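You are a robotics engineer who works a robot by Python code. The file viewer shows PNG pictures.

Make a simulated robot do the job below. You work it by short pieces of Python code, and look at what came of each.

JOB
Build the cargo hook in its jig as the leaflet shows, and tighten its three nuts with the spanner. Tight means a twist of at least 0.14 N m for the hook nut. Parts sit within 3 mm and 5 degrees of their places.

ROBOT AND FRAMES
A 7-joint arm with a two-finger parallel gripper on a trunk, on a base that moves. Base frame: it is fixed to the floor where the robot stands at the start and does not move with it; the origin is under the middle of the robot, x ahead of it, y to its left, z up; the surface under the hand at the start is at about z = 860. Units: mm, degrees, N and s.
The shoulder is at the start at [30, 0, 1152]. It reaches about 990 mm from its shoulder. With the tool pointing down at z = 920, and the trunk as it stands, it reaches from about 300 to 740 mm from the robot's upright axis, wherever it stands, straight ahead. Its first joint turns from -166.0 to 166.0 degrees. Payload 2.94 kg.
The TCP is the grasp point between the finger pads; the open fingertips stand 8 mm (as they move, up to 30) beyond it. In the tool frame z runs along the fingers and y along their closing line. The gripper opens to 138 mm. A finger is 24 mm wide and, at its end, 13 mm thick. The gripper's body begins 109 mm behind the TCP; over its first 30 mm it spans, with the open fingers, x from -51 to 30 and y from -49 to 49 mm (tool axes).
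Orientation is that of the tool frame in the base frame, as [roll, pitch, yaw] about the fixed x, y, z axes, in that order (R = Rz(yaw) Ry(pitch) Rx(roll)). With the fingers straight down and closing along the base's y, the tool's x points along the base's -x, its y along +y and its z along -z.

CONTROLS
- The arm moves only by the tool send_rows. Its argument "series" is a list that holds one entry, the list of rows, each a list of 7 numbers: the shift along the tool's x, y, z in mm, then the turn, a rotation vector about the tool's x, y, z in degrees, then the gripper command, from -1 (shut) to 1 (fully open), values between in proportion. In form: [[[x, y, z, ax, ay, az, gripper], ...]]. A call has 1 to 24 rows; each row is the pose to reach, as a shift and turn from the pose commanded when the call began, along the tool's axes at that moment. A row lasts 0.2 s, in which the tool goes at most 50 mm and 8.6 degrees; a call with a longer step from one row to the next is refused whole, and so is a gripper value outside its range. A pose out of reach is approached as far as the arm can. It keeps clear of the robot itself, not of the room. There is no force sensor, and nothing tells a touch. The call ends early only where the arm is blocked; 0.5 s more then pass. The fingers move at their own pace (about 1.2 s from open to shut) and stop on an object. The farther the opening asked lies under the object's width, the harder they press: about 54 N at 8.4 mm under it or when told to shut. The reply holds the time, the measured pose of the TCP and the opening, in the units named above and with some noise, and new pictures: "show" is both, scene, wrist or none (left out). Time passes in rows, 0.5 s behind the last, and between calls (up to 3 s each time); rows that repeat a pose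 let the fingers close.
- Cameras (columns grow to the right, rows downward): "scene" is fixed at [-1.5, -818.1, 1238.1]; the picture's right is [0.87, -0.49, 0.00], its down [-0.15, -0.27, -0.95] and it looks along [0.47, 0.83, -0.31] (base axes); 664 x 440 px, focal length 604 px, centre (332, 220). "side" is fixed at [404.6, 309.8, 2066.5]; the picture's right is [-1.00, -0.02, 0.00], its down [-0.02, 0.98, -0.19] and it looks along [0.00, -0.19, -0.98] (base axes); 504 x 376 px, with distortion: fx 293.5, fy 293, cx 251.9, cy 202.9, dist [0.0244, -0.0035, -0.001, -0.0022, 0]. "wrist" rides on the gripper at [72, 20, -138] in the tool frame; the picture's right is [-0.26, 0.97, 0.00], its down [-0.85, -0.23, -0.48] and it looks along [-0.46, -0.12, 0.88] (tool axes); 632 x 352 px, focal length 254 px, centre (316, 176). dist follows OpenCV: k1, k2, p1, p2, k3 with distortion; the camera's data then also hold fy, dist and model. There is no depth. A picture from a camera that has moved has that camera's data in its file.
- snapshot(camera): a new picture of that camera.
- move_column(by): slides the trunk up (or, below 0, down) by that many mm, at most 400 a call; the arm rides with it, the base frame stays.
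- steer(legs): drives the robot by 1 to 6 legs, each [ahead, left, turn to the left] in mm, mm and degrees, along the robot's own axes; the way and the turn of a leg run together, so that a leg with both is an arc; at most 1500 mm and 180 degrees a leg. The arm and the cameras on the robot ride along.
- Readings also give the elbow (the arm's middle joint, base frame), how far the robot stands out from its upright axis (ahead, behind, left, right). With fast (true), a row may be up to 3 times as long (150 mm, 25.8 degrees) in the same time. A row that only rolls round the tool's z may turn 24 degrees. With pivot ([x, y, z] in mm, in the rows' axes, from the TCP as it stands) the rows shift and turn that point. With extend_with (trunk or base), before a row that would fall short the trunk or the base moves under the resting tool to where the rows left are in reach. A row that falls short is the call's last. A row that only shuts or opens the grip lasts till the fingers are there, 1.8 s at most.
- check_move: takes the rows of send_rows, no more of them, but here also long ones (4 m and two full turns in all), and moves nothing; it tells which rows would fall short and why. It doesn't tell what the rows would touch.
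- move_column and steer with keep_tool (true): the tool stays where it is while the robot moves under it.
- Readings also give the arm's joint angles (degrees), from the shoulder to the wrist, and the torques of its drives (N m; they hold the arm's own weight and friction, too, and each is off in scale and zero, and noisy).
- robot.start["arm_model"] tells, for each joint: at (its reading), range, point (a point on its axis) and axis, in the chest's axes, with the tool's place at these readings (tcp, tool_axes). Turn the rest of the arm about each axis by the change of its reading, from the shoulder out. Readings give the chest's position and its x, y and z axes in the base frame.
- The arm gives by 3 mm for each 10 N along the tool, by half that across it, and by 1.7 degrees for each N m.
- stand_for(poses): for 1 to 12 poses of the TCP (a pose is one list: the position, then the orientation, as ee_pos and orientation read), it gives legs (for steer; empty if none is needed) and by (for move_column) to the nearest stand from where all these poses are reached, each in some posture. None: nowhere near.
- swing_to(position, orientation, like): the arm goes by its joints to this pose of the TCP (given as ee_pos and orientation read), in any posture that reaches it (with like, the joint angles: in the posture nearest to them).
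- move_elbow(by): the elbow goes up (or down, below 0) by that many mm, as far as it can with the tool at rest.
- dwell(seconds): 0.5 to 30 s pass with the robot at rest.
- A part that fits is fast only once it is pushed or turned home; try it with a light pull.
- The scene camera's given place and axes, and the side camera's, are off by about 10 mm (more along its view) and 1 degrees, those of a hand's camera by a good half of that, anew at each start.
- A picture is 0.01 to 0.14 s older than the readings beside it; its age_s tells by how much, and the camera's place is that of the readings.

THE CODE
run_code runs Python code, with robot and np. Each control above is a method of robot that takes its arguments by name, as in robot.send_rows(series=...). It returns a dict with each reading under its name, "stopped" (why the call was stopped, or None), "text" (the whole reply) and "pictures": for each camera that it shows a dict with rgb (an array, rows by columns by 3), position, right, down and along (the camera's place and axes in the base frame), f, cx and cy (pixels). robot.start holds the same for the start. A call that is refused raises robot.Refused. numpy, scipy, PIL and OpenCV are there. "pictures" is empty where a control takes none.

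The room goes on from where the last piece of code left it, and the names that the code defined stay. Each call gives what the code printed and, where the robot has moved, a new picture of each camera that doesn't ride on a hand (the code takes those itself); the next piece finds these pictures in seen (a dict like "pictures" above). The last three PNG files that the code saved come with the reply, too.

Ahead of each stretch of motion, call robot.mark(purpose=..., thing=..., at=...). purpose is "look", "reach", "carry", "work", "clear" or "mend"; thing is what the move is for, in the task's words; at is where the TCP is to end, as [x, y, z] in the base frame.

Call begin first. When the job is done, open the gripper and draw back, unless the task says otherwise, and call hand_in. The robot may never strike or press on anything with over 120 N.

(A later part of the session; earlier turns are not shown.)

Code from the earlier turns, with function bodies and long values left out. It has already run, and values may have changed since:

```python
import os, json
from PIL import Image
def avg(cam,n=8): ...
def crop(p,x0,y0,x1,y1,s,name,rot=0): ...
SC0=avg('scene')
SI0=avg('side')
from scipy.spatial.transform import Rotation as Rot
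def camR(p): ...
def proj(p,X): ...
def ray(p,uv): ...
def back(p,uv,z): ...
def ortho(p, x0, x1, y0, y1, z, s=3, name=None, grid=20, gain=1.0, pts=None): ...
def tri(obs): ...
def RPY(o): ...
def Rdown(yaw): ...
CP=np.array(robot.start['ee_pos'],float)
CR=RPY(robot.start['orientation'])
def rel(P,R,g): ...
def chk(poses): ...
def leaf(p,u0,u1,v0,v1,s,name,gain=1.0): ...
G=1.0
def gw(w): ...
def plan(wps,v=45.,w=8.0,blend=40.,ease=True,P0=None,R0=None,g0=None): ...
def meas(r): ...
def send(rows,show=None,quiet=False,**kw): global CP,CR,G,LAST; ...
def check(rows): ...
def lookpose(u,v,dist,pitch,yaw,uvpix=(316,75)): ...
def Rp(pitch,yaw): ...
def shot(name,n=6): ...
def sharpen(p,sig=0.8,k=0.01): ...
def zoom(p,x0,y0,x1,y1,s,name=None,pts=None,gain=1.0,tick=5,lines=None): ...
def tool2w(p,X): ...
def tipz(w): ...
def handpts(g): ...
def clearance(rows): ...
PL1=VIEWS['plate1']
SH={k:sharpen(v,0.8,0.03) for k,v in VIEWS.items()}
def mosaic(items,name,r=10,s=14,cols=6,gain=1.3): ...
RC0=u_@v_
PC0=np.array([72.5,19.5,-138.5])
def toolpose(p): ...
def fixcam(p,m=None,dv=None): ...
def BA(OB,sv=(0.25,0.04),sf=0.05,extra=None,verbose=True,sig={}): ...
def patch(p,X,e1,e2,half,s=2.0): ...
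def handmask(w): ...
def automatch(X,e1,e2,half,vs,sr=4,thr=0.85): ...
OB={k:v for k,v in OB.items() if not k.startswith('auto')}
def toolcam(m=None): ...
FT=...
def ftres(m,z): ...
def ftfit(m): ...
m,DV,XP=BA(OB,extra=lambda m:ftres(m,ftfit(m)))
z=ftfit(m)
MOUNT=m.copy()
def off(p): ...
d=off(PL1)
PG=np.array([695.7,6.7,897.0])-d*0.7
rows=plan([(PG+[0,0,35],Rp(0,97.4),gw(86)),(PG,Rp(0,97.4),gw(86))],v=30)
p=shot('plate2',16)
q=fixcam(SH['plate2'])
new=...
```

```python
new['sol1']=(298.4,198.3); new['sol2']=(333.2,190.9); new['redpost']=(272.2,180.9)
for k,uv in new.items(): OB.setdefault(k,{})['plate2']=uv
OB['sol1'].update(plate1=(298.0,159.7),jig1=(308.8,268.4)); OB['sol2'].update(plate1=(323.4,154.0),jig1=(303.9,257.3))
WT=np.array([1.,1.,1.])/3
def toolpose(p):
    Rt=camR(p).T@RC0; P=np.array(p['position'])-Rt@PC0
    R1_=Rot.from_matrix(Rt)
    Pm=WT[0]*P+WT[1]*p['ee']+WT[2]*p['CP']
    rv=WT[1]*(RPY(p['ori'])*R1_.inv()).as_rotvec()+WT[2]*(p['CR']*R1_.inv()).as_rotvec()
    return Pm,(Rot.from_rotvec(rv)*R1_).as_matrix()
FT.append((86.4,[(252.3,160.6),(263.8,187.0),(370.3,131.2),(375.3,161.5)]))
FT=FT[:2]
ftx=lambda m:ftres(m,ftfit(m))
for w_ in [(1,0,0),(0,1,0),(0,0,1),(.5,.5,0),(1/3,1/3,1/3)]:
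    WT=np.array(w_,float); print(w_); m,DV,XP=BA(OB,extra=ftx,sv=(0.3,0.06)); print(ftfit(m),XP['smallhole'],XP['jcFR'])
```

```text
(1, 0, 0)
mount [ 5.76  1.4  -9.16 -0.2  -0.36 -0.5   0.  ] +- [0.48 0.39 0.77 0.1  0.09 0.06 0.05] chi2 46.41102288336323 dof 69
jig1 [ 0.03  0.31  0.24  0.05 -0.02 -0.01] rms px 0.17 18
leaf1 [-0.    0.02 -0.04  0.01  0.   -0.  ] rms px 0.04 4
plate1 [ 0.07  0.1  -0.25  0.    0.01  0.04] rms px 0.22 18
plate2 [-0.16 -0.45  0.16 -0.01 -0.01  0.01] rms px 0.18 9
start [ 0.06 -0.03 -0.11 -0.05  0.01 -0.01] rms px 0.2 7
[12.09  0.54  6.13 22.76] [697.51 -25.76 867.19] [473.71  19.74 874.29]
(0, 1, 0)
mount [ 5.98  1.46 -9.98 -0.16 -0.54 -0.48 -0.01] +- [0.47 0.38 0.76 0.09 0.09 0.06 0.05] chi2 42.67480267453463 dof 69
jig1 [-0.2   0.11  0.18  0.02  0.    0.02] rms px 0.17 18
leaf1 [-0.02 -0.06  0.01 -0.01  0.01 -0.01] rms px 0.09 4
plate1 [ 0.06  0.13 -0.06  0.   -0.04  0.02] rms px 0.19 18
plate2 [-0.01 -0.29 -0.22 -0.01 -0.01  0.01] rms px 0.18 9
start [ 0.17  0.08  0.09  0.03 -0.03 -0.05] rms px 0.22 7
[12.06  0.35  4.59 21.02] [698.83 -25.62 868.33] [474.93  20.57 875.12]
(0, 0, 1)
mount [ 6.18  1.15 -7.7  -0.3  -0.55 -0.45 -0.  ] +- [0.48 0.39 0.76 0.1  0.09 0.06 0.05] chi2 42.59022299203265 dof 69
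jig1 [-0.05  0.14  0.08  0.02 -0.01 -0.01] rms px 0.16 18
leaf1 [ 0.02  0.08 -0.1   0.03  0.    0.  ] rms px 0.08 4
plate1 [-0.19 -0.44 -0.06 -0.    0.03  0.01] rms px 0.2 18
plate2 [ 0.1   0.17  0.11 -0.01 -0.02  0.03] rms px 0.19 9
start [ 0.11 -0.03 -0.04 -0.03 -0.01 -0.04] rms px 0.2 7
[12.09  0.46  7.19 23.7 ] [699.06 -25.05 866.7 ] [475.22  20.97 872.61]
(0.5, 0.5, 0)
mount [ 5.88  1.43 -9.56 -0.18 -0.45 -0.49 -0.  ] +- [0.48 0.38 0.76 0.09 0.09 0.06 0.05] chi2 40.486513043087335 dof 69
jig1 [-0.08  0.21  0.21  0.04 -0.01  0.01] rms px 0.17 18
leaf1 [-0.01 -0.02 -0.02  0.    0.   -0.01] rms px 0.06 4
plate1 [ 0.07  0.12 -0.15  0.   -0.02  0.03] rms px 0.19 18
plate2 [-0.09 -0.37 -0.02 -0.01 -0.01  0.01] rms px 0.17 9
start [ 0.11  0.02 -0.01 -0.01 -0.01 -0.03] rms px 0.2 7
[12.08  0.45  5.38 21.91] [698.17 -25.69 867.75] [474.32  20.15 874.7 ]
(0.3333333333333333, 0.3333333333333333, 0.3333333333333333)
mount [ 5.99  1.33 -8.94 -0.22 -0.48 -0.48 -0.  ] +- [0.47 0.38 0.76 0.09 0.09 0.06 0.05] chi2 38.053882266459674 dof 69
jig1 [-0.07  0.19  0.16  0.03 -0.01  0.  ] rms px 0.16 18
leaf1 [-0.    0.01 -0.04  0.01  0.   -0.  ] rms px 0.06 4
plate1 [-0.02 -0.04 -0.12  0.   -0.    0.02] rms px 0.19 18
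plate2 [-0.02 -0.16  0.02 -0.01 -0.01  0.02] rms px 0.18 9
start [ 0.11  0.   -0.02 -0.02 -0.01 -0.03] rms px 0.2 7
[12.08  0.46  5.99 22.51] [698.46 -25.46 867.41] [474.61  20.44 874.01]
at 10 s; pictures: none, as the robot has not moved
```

```python
MOUNT=m.copy()
for k in XP: print(k,XP[k])
robot.mark(purpose='reach',thing='back plate',at=CP.tolist())
r=send([(CP,CR,gw(56))])
p=shot('plate3',12); SH['plate3']=sharpen(p,0.8,0.03); q=fixcam(SH['plate3'])
zoom(q,130,0,530,300,4.5,'a.png',pts=proj(q,[XP[k] for k in ['bighole','smallhole','bluepost','redpost','greenpost','hookstud','g1','g2']]),tick=20)
```

```text
jcFR [474.61  20.44 874.01]
jcFL [447.04 250.11 874.45]
bigpin [432.5  141.05 886.31]
smallpin [342.66 139.39 879.13]
scFR [462.67  29.62 876.15]
scFL [437.68 239.81 875.72]
bighole [694.79  64.56 866.7 ]
smallhole [698.46 -25.46 867.41]
bluepost [668.43   3.41 890.73]
redpost [726.13  10.81 890.25]
greenpost [780.14 -33.12 890.09]
hookstud [652.32 -57.49 900.88]
g1 [760.54  23.34 877.6 ]
g2 [763.66   0.33 877.4 ]
leafRB [597.63 162.62 866.97]
auto0 [457.    51.27 875.35]
auto1 [614.73 197.4  905.94]
auto2 [626.91 198.78 926.77]
sol1 [712.38  36.03 877.06]
sol2 [684.65  32.48 877.71]
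t 11.1 cmd [696.98   7.69 896.82] err [ 0.52 -0.39 -0.22] rot err [-0.12  0.19 -0.  ] w 68.6 
  q [13.6, 67.0, 34.8, 52.0, -34.2, 69.4, -82.3] tq [-0.51, -23.9, 3.23, -6.79, 0.05, 0.28, -0.02] chest [-0.1, -0.4, 1151.9]
at 11 s; pictures: scene, side, a.png
```

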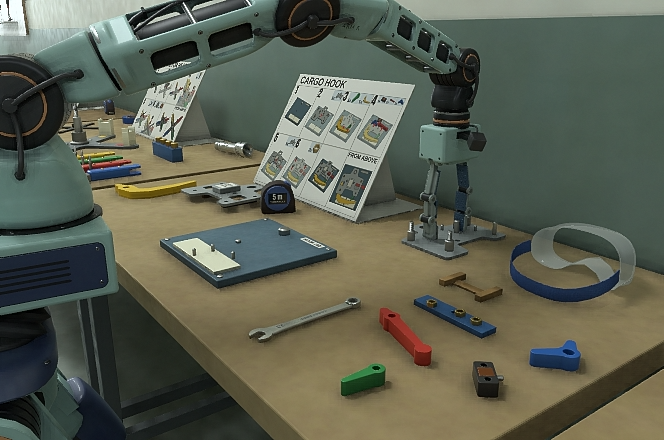

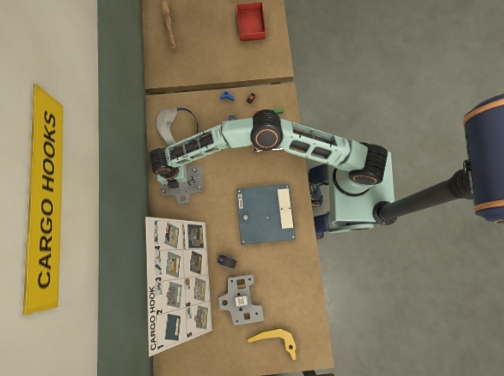

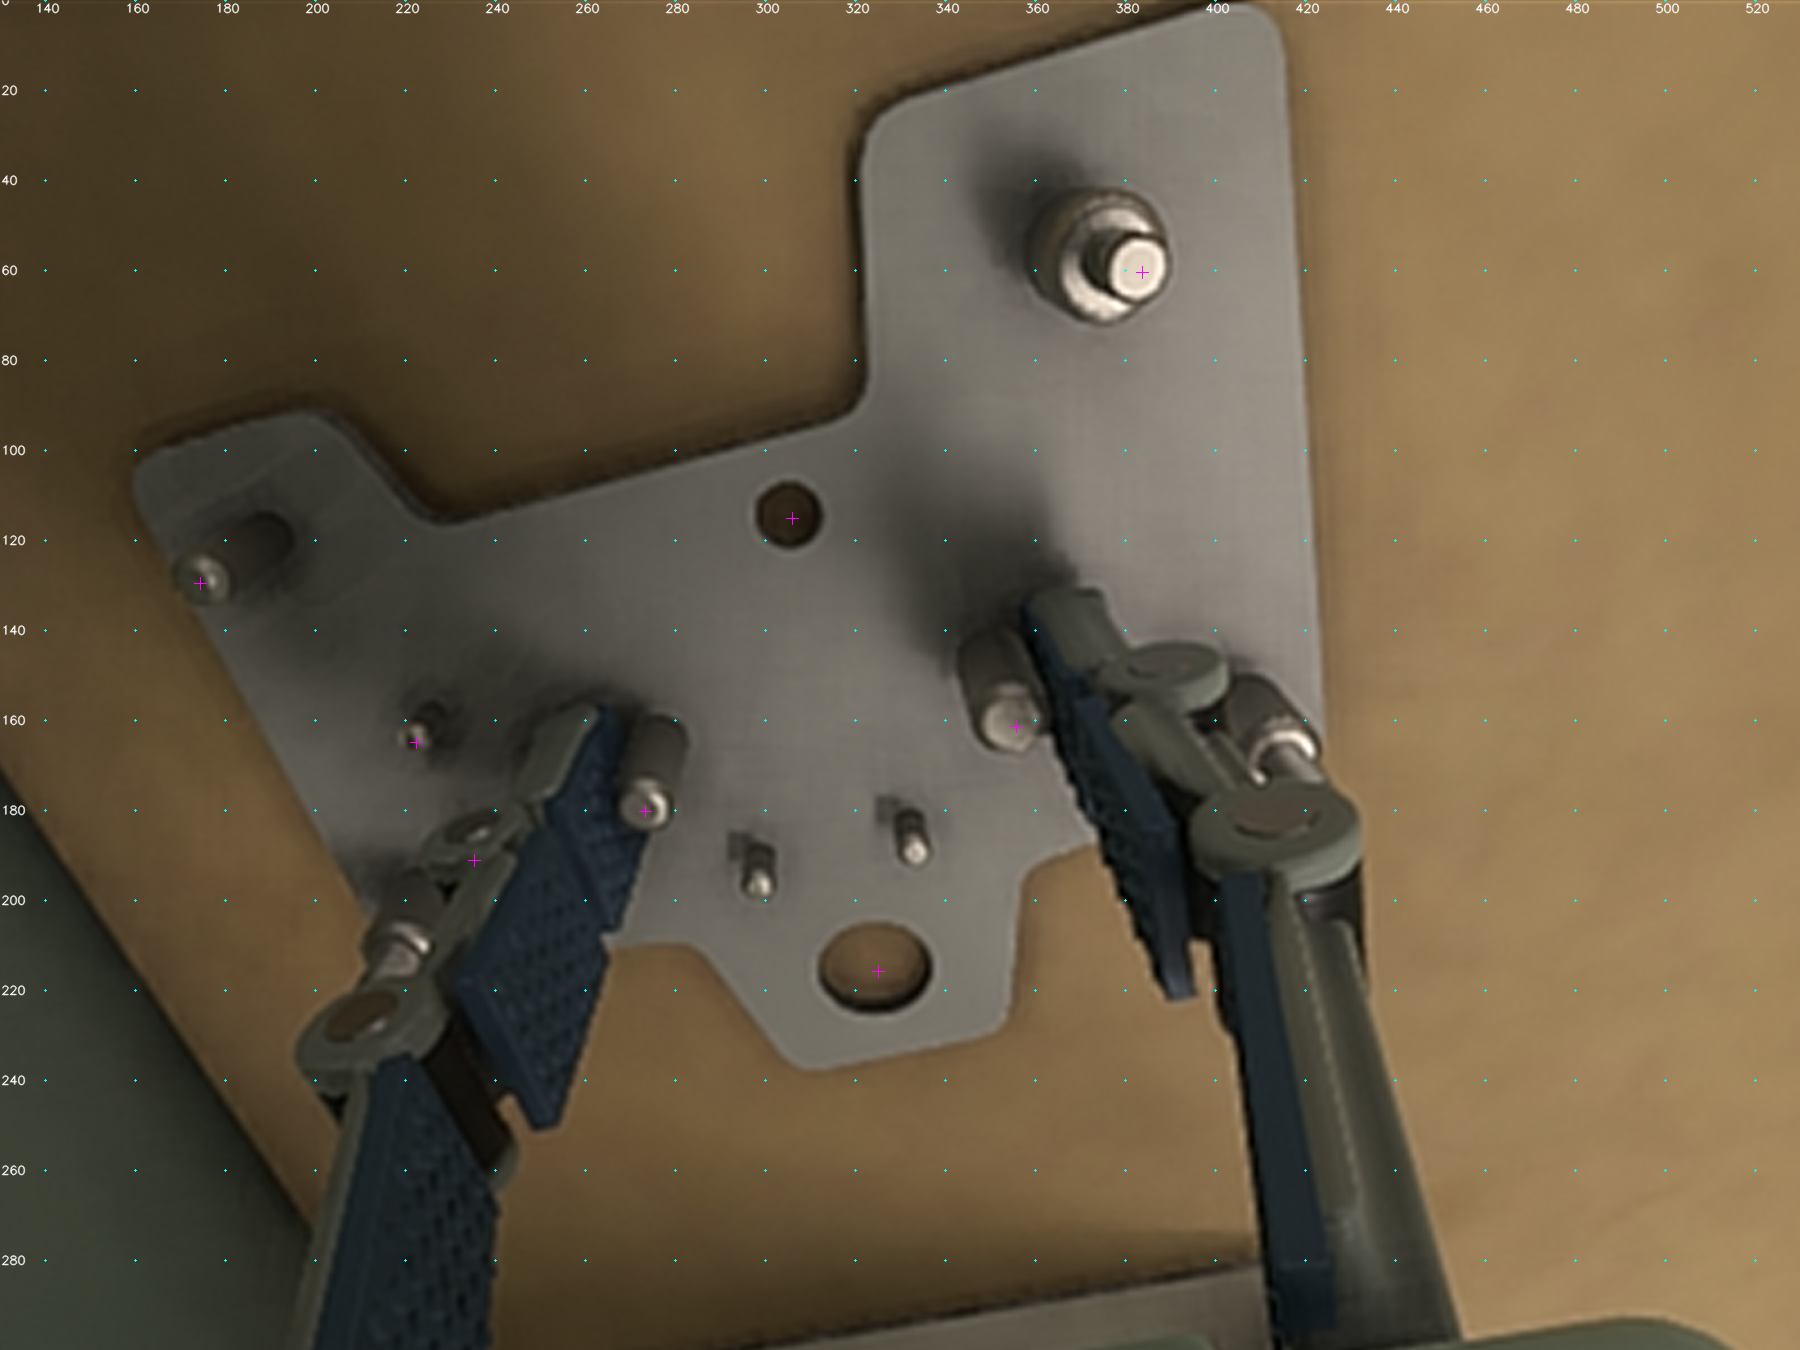

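```python
def Rz(a): return Rot.from_euler('z',a,degrees=True)
def ang(v): return float(np.degrees(np.arctan2(v[1],v[0])))
TC=toolcam()
def backtool(uv,z): return back(toolcam(),uv,z)
tz=896.7-867.05
hb,hs=backtool([(324.4,214.9),(305.3,114.2)],tz); print(hb,hs,np.linalg.norm(hb-hs))
def place_pose(a_tool,b_tool,A,B,z):
    # hand pose (pointing down) that puts tool point a over A, with a->b along A->B
    R0=Rp(0,0); yaw=ang(np.array(B)-np.array(A))-ang(R0.apply(np.array(b_tool)-np.array(a_tool)))
    yaw=(yaw+180)%360-180; R=Rp(0,yaw); P=np.array([A[0],A[1],0])-R.apply(a_tool); P[2]=z
    return P,R,yaw
PH,RH,yw=place_pose(hb,hs,XP['bigpin'],XP['smallpin'],926.0); print(PH,yw)
g=G
rows=plan([(CP+[-5,0,60],CR,g),((560,15,970),Rp(0,55),g),(PH+[10,-8,40],RH,g),(PH,RH,g)],v=40,blend=40)
print(len(rows),check(rows),clearance(rows))
robot.mark(purpose='carry',thing='back plate',at=[PH[0],PH[1],909])
r=send(rows)
p=shot('plate4',12); SH['plate4']=sharpen(p,0.8,0.03); q=fixcam(SH['plate4'])
zoom(q,100,0,560,320,4,'a.png',pts=proj(q,[XP[k] for k in ['bigpin','smallpin','jcFR','jcFL','scFR','scFL']]),tick=20)
```

```text
[-55.4   -5.25  29.65] [33.72  2.7  29.65] 89.47974541358303
[376.85 140.32 926.  ] 6.157564563774486
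15 every row is in reach leaflet 110 wall 93
t 14.6 cmd [376.85 140.32 926.  ] err [-0.35 -1.22  0.3 ] rot err [-0.1  -0.01  0.04] w 55.6 
  q [-0.1, 22.5, 24.9, 127.2, -17.1, 33.6, 31.5] tq [0.06, -12.61, 0.91, -4.93, 0.14, 0.01, -0.01] chest [-0.2, -0.4, 1152.6]
at 15 s; pictures: scene, side, a.png
```

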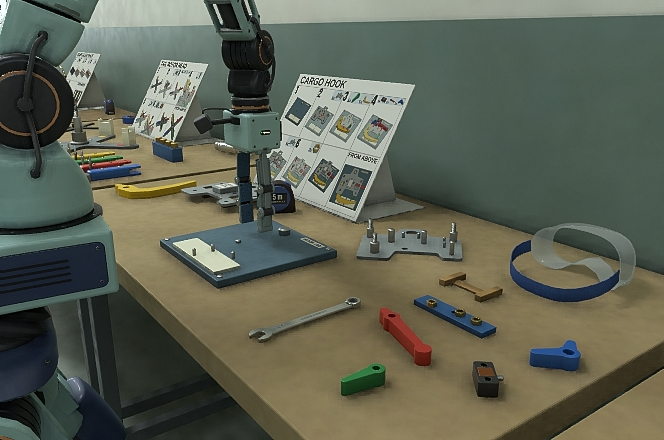

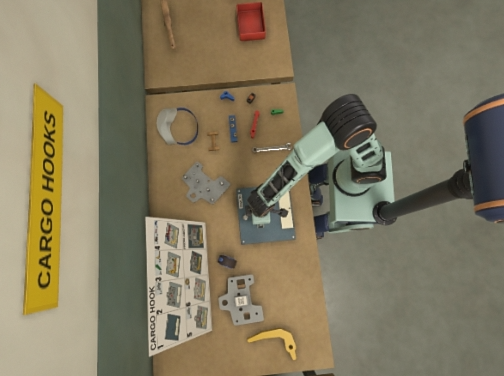

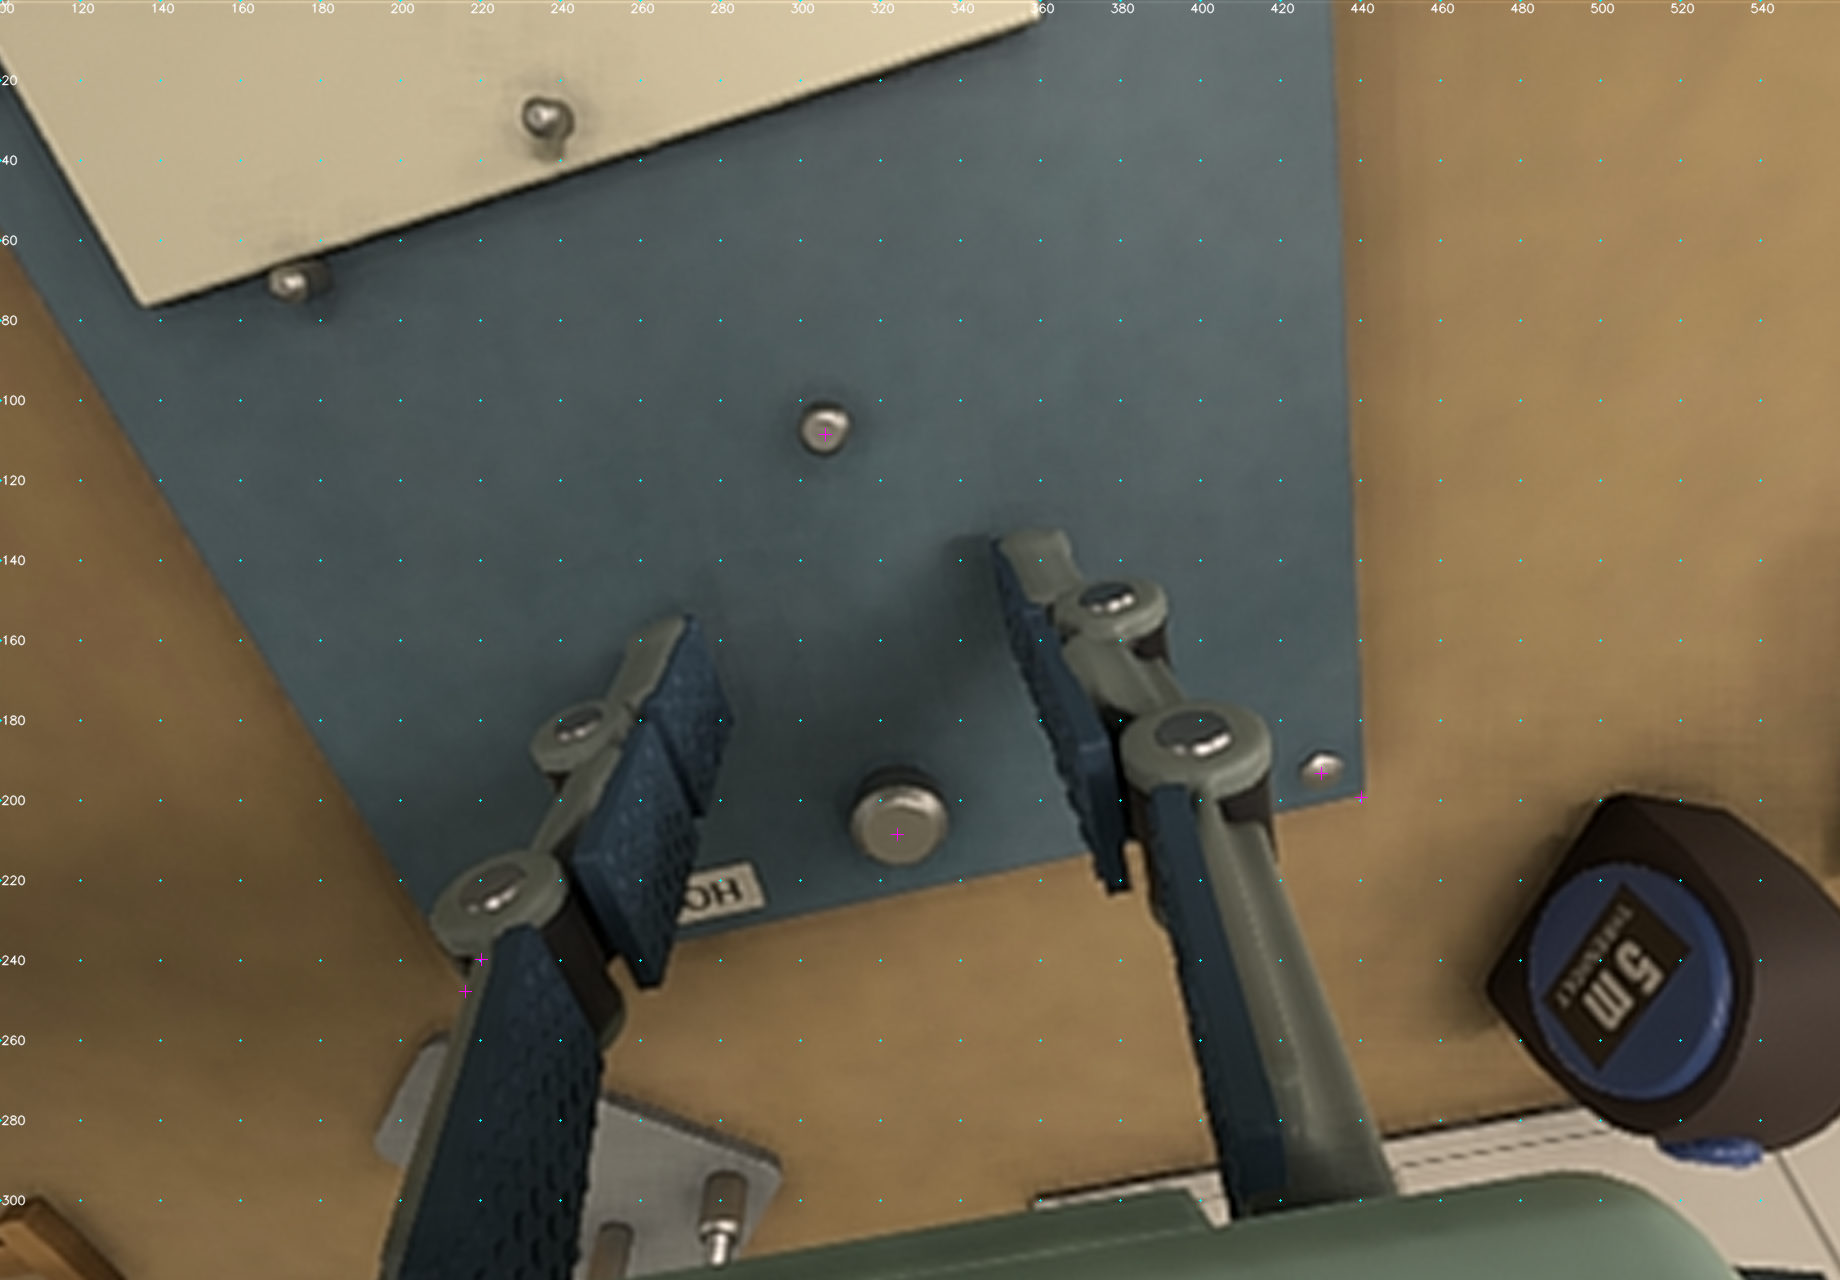

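```python
SC3=avg('scene',6); SI3=avg('side',6)
a=ortho(SI3,470,730,-140,120,867,3.3,grid=20); b=ortho(SC3,470,730,-140,120,867,3.3,grid=20)
Image.fromarray(np.hstack([a,b])).save('a.png')
ortho(fixcam(SH['plate1'],None,DV['plate1']),590,810,-110,110,867.05,6,'b.png',grid=10,gain=1.2)
zoom(SC3,345,210,475,270,13,'c.png')
```

```text
at 15 s; pictures: a.png, b.png, c.png
```

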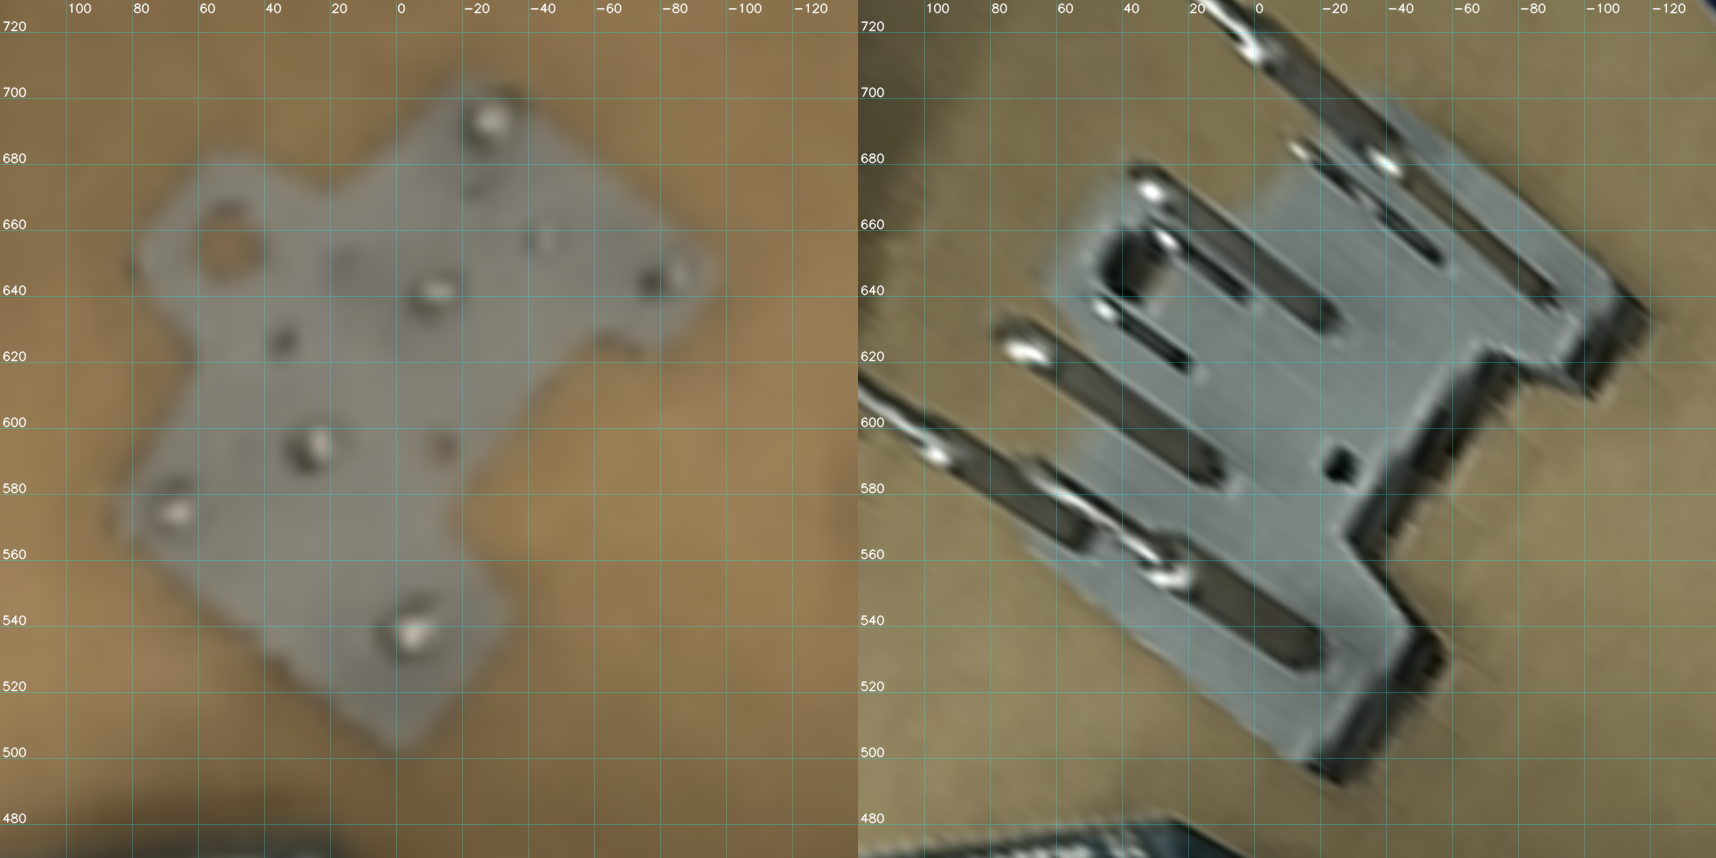

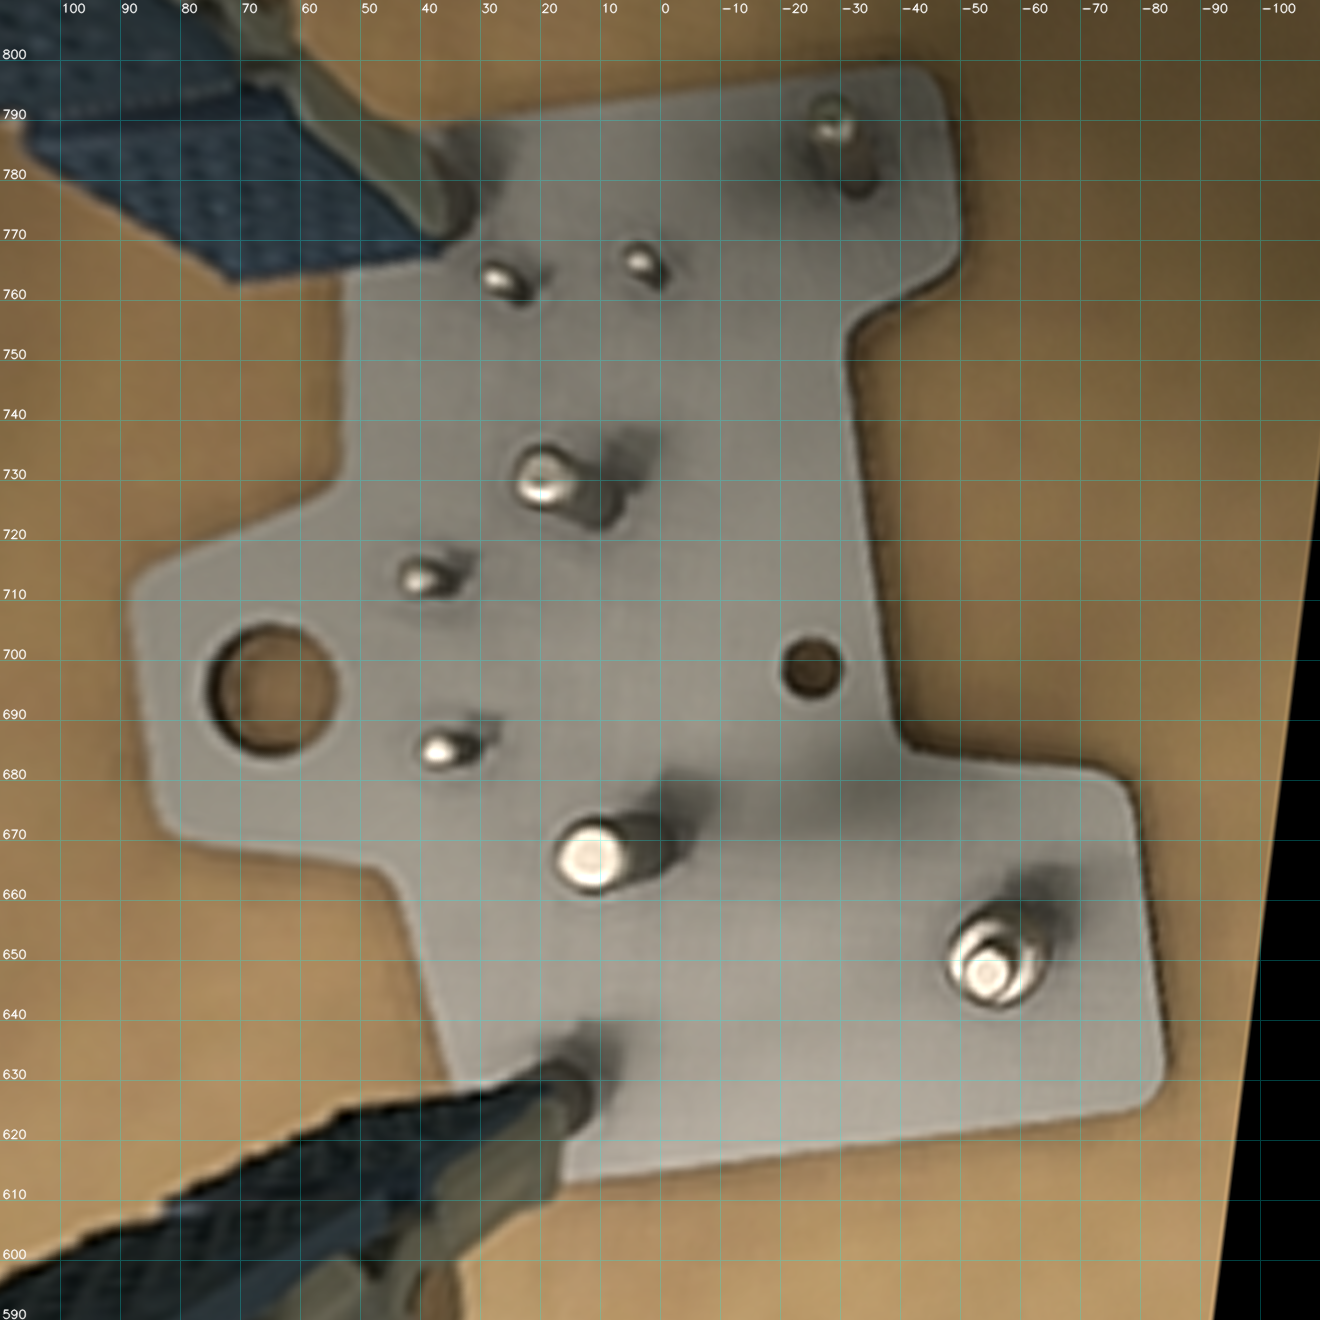

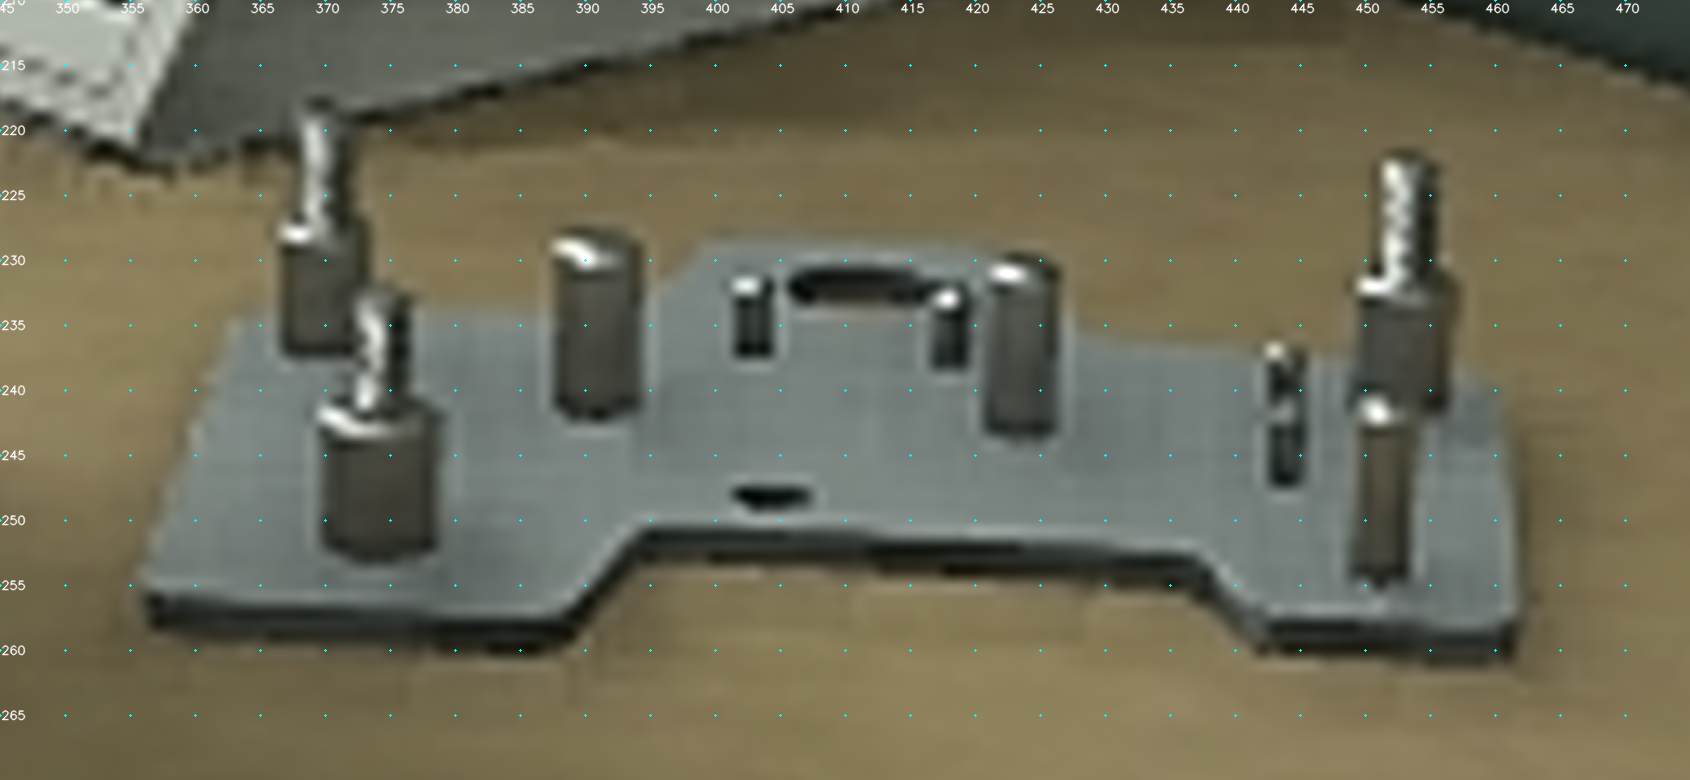

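```python
S4=SH['plate4']
new={'bigpin':(324.3,208.3),'smallpin':(306.0,107.7),'padpin1':(234.7,28.7),'keeppin':(171.5,71.0),'padFR':(136.0,76.3),'padFL':(359.7,4.5),'jcFL':(441,198.3),'scFL':(430.3,192.2)}
st={'padpin1':(565.5,75.0),'keeppin':(528.3,95.0),'padpin2':(567.2,52.0),'padFR':(500.3,99.7),'padFL':(618.3,57.8),'padNR':(498.8,70.3),'padNL':(623.7,23.8),'jcNR':(481.0,72.0),'scNR':(490.3,75.0)}
mosaic([(S4,uv,k) for k,uv in new.items()]+[(SH['start'],uv,k) for k,uv in st.items()],'a.png',r=12,s=13,cols=6,gain=1.1)
zoom(SC0,150,210,345,295,9.5,'b.png')
zoom(SI0,228,175,305,252,16,'c.png')
```

```text
at 15 s; pictures: a.png, b.png, c.png
```

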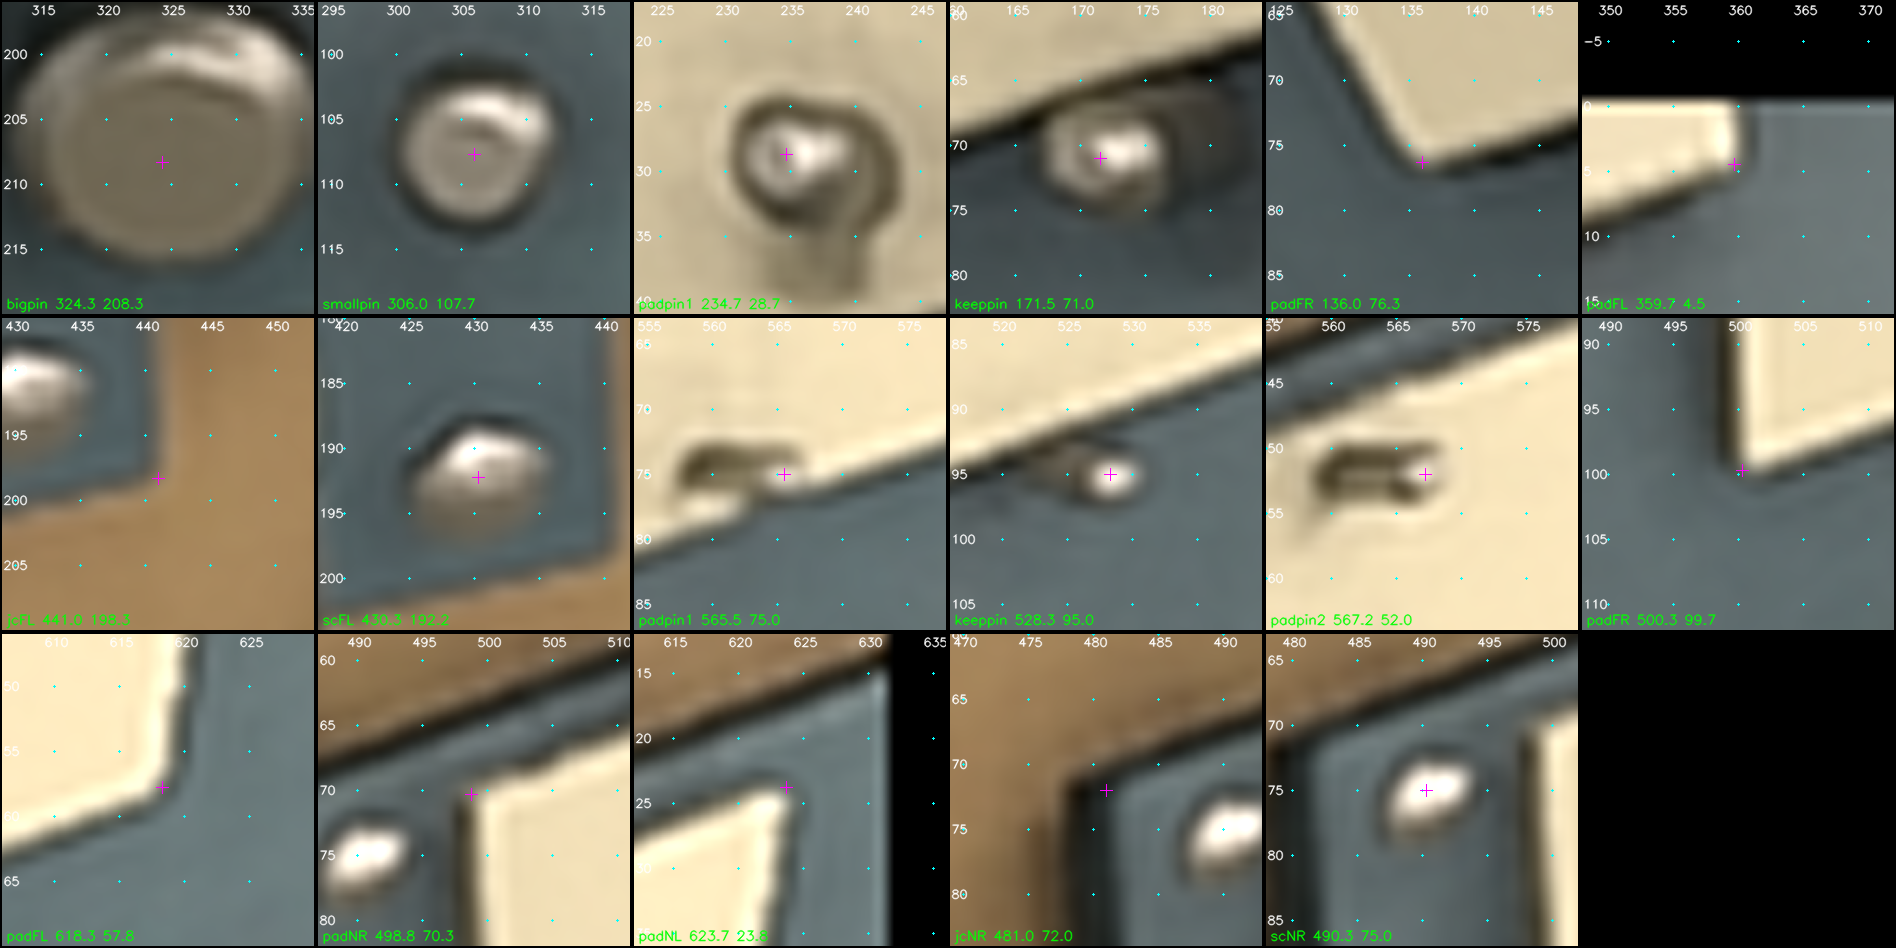

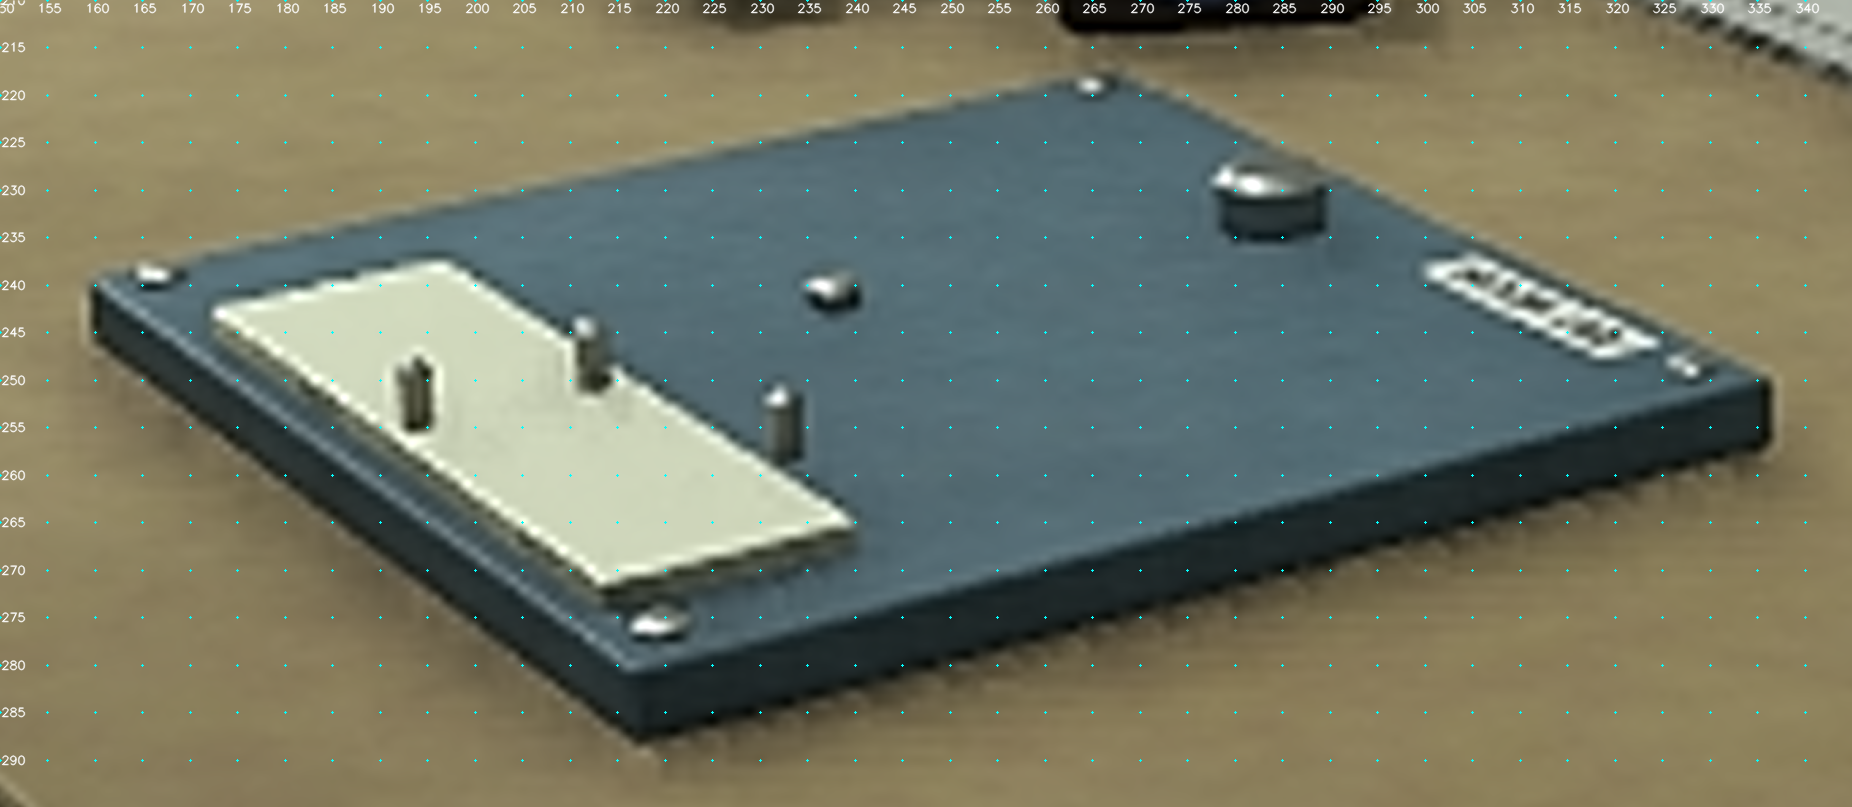

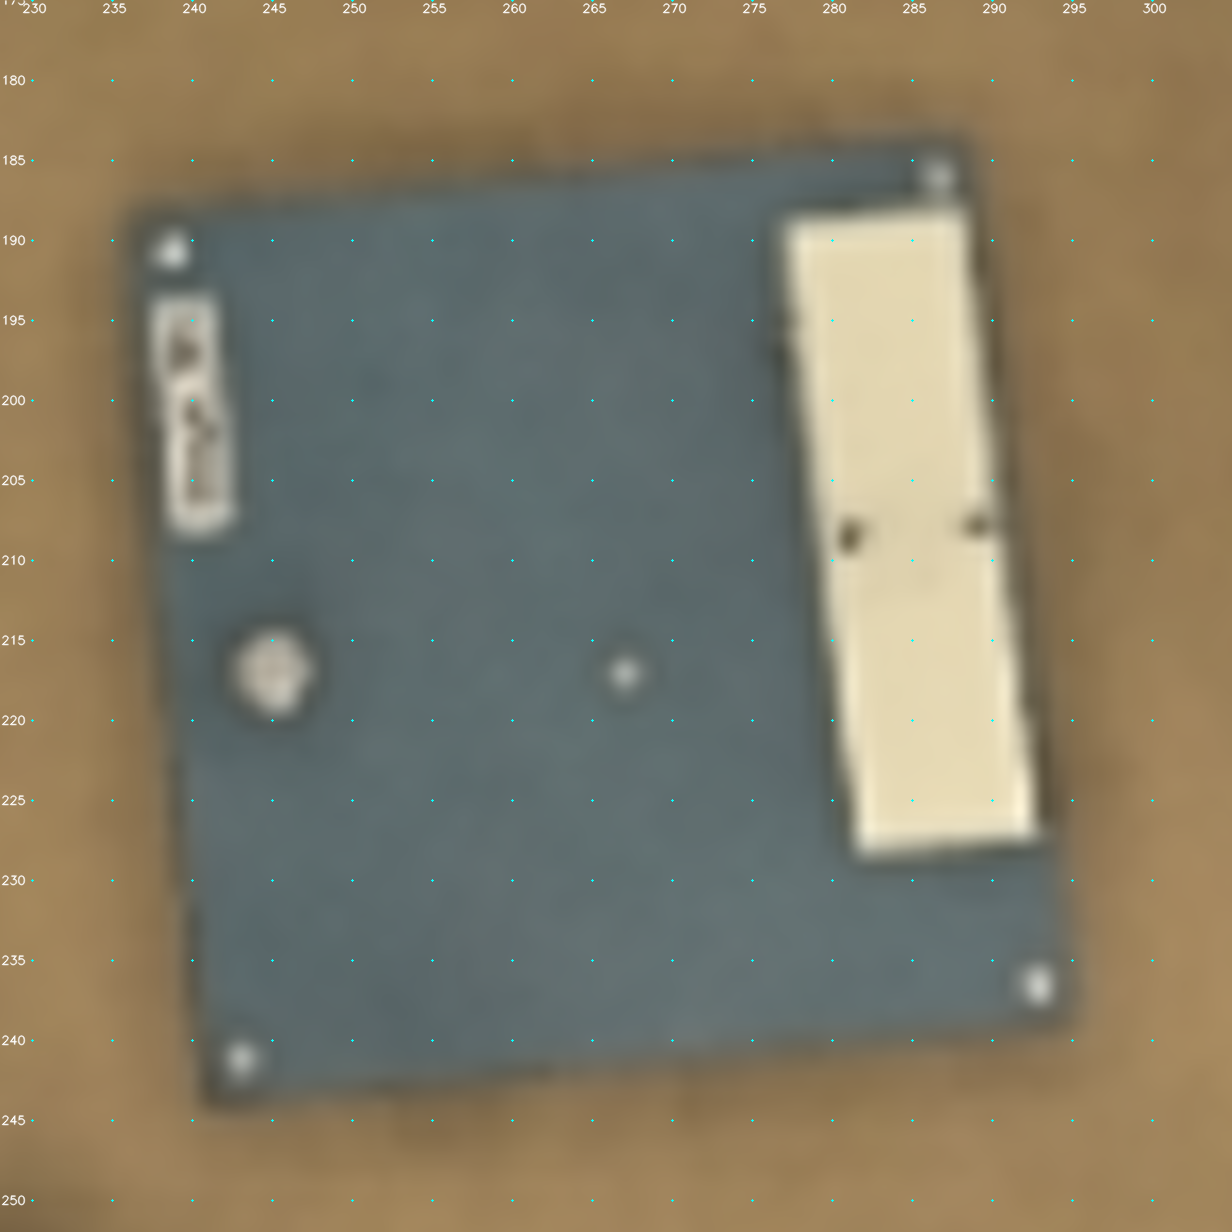

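```python
zoom(SC0,330,265,590,405,7,'a.png',tick=10)
zoom(SH['start'],255,80,420,270,7.5,'b.png',gain=1.2,tick=10)
zoom(sharpen(SI0,0.7,0.05),200,85,300,160,16,'c.png')
```

```text
at 15 s; pictures: a.png, b.png, c.png
```

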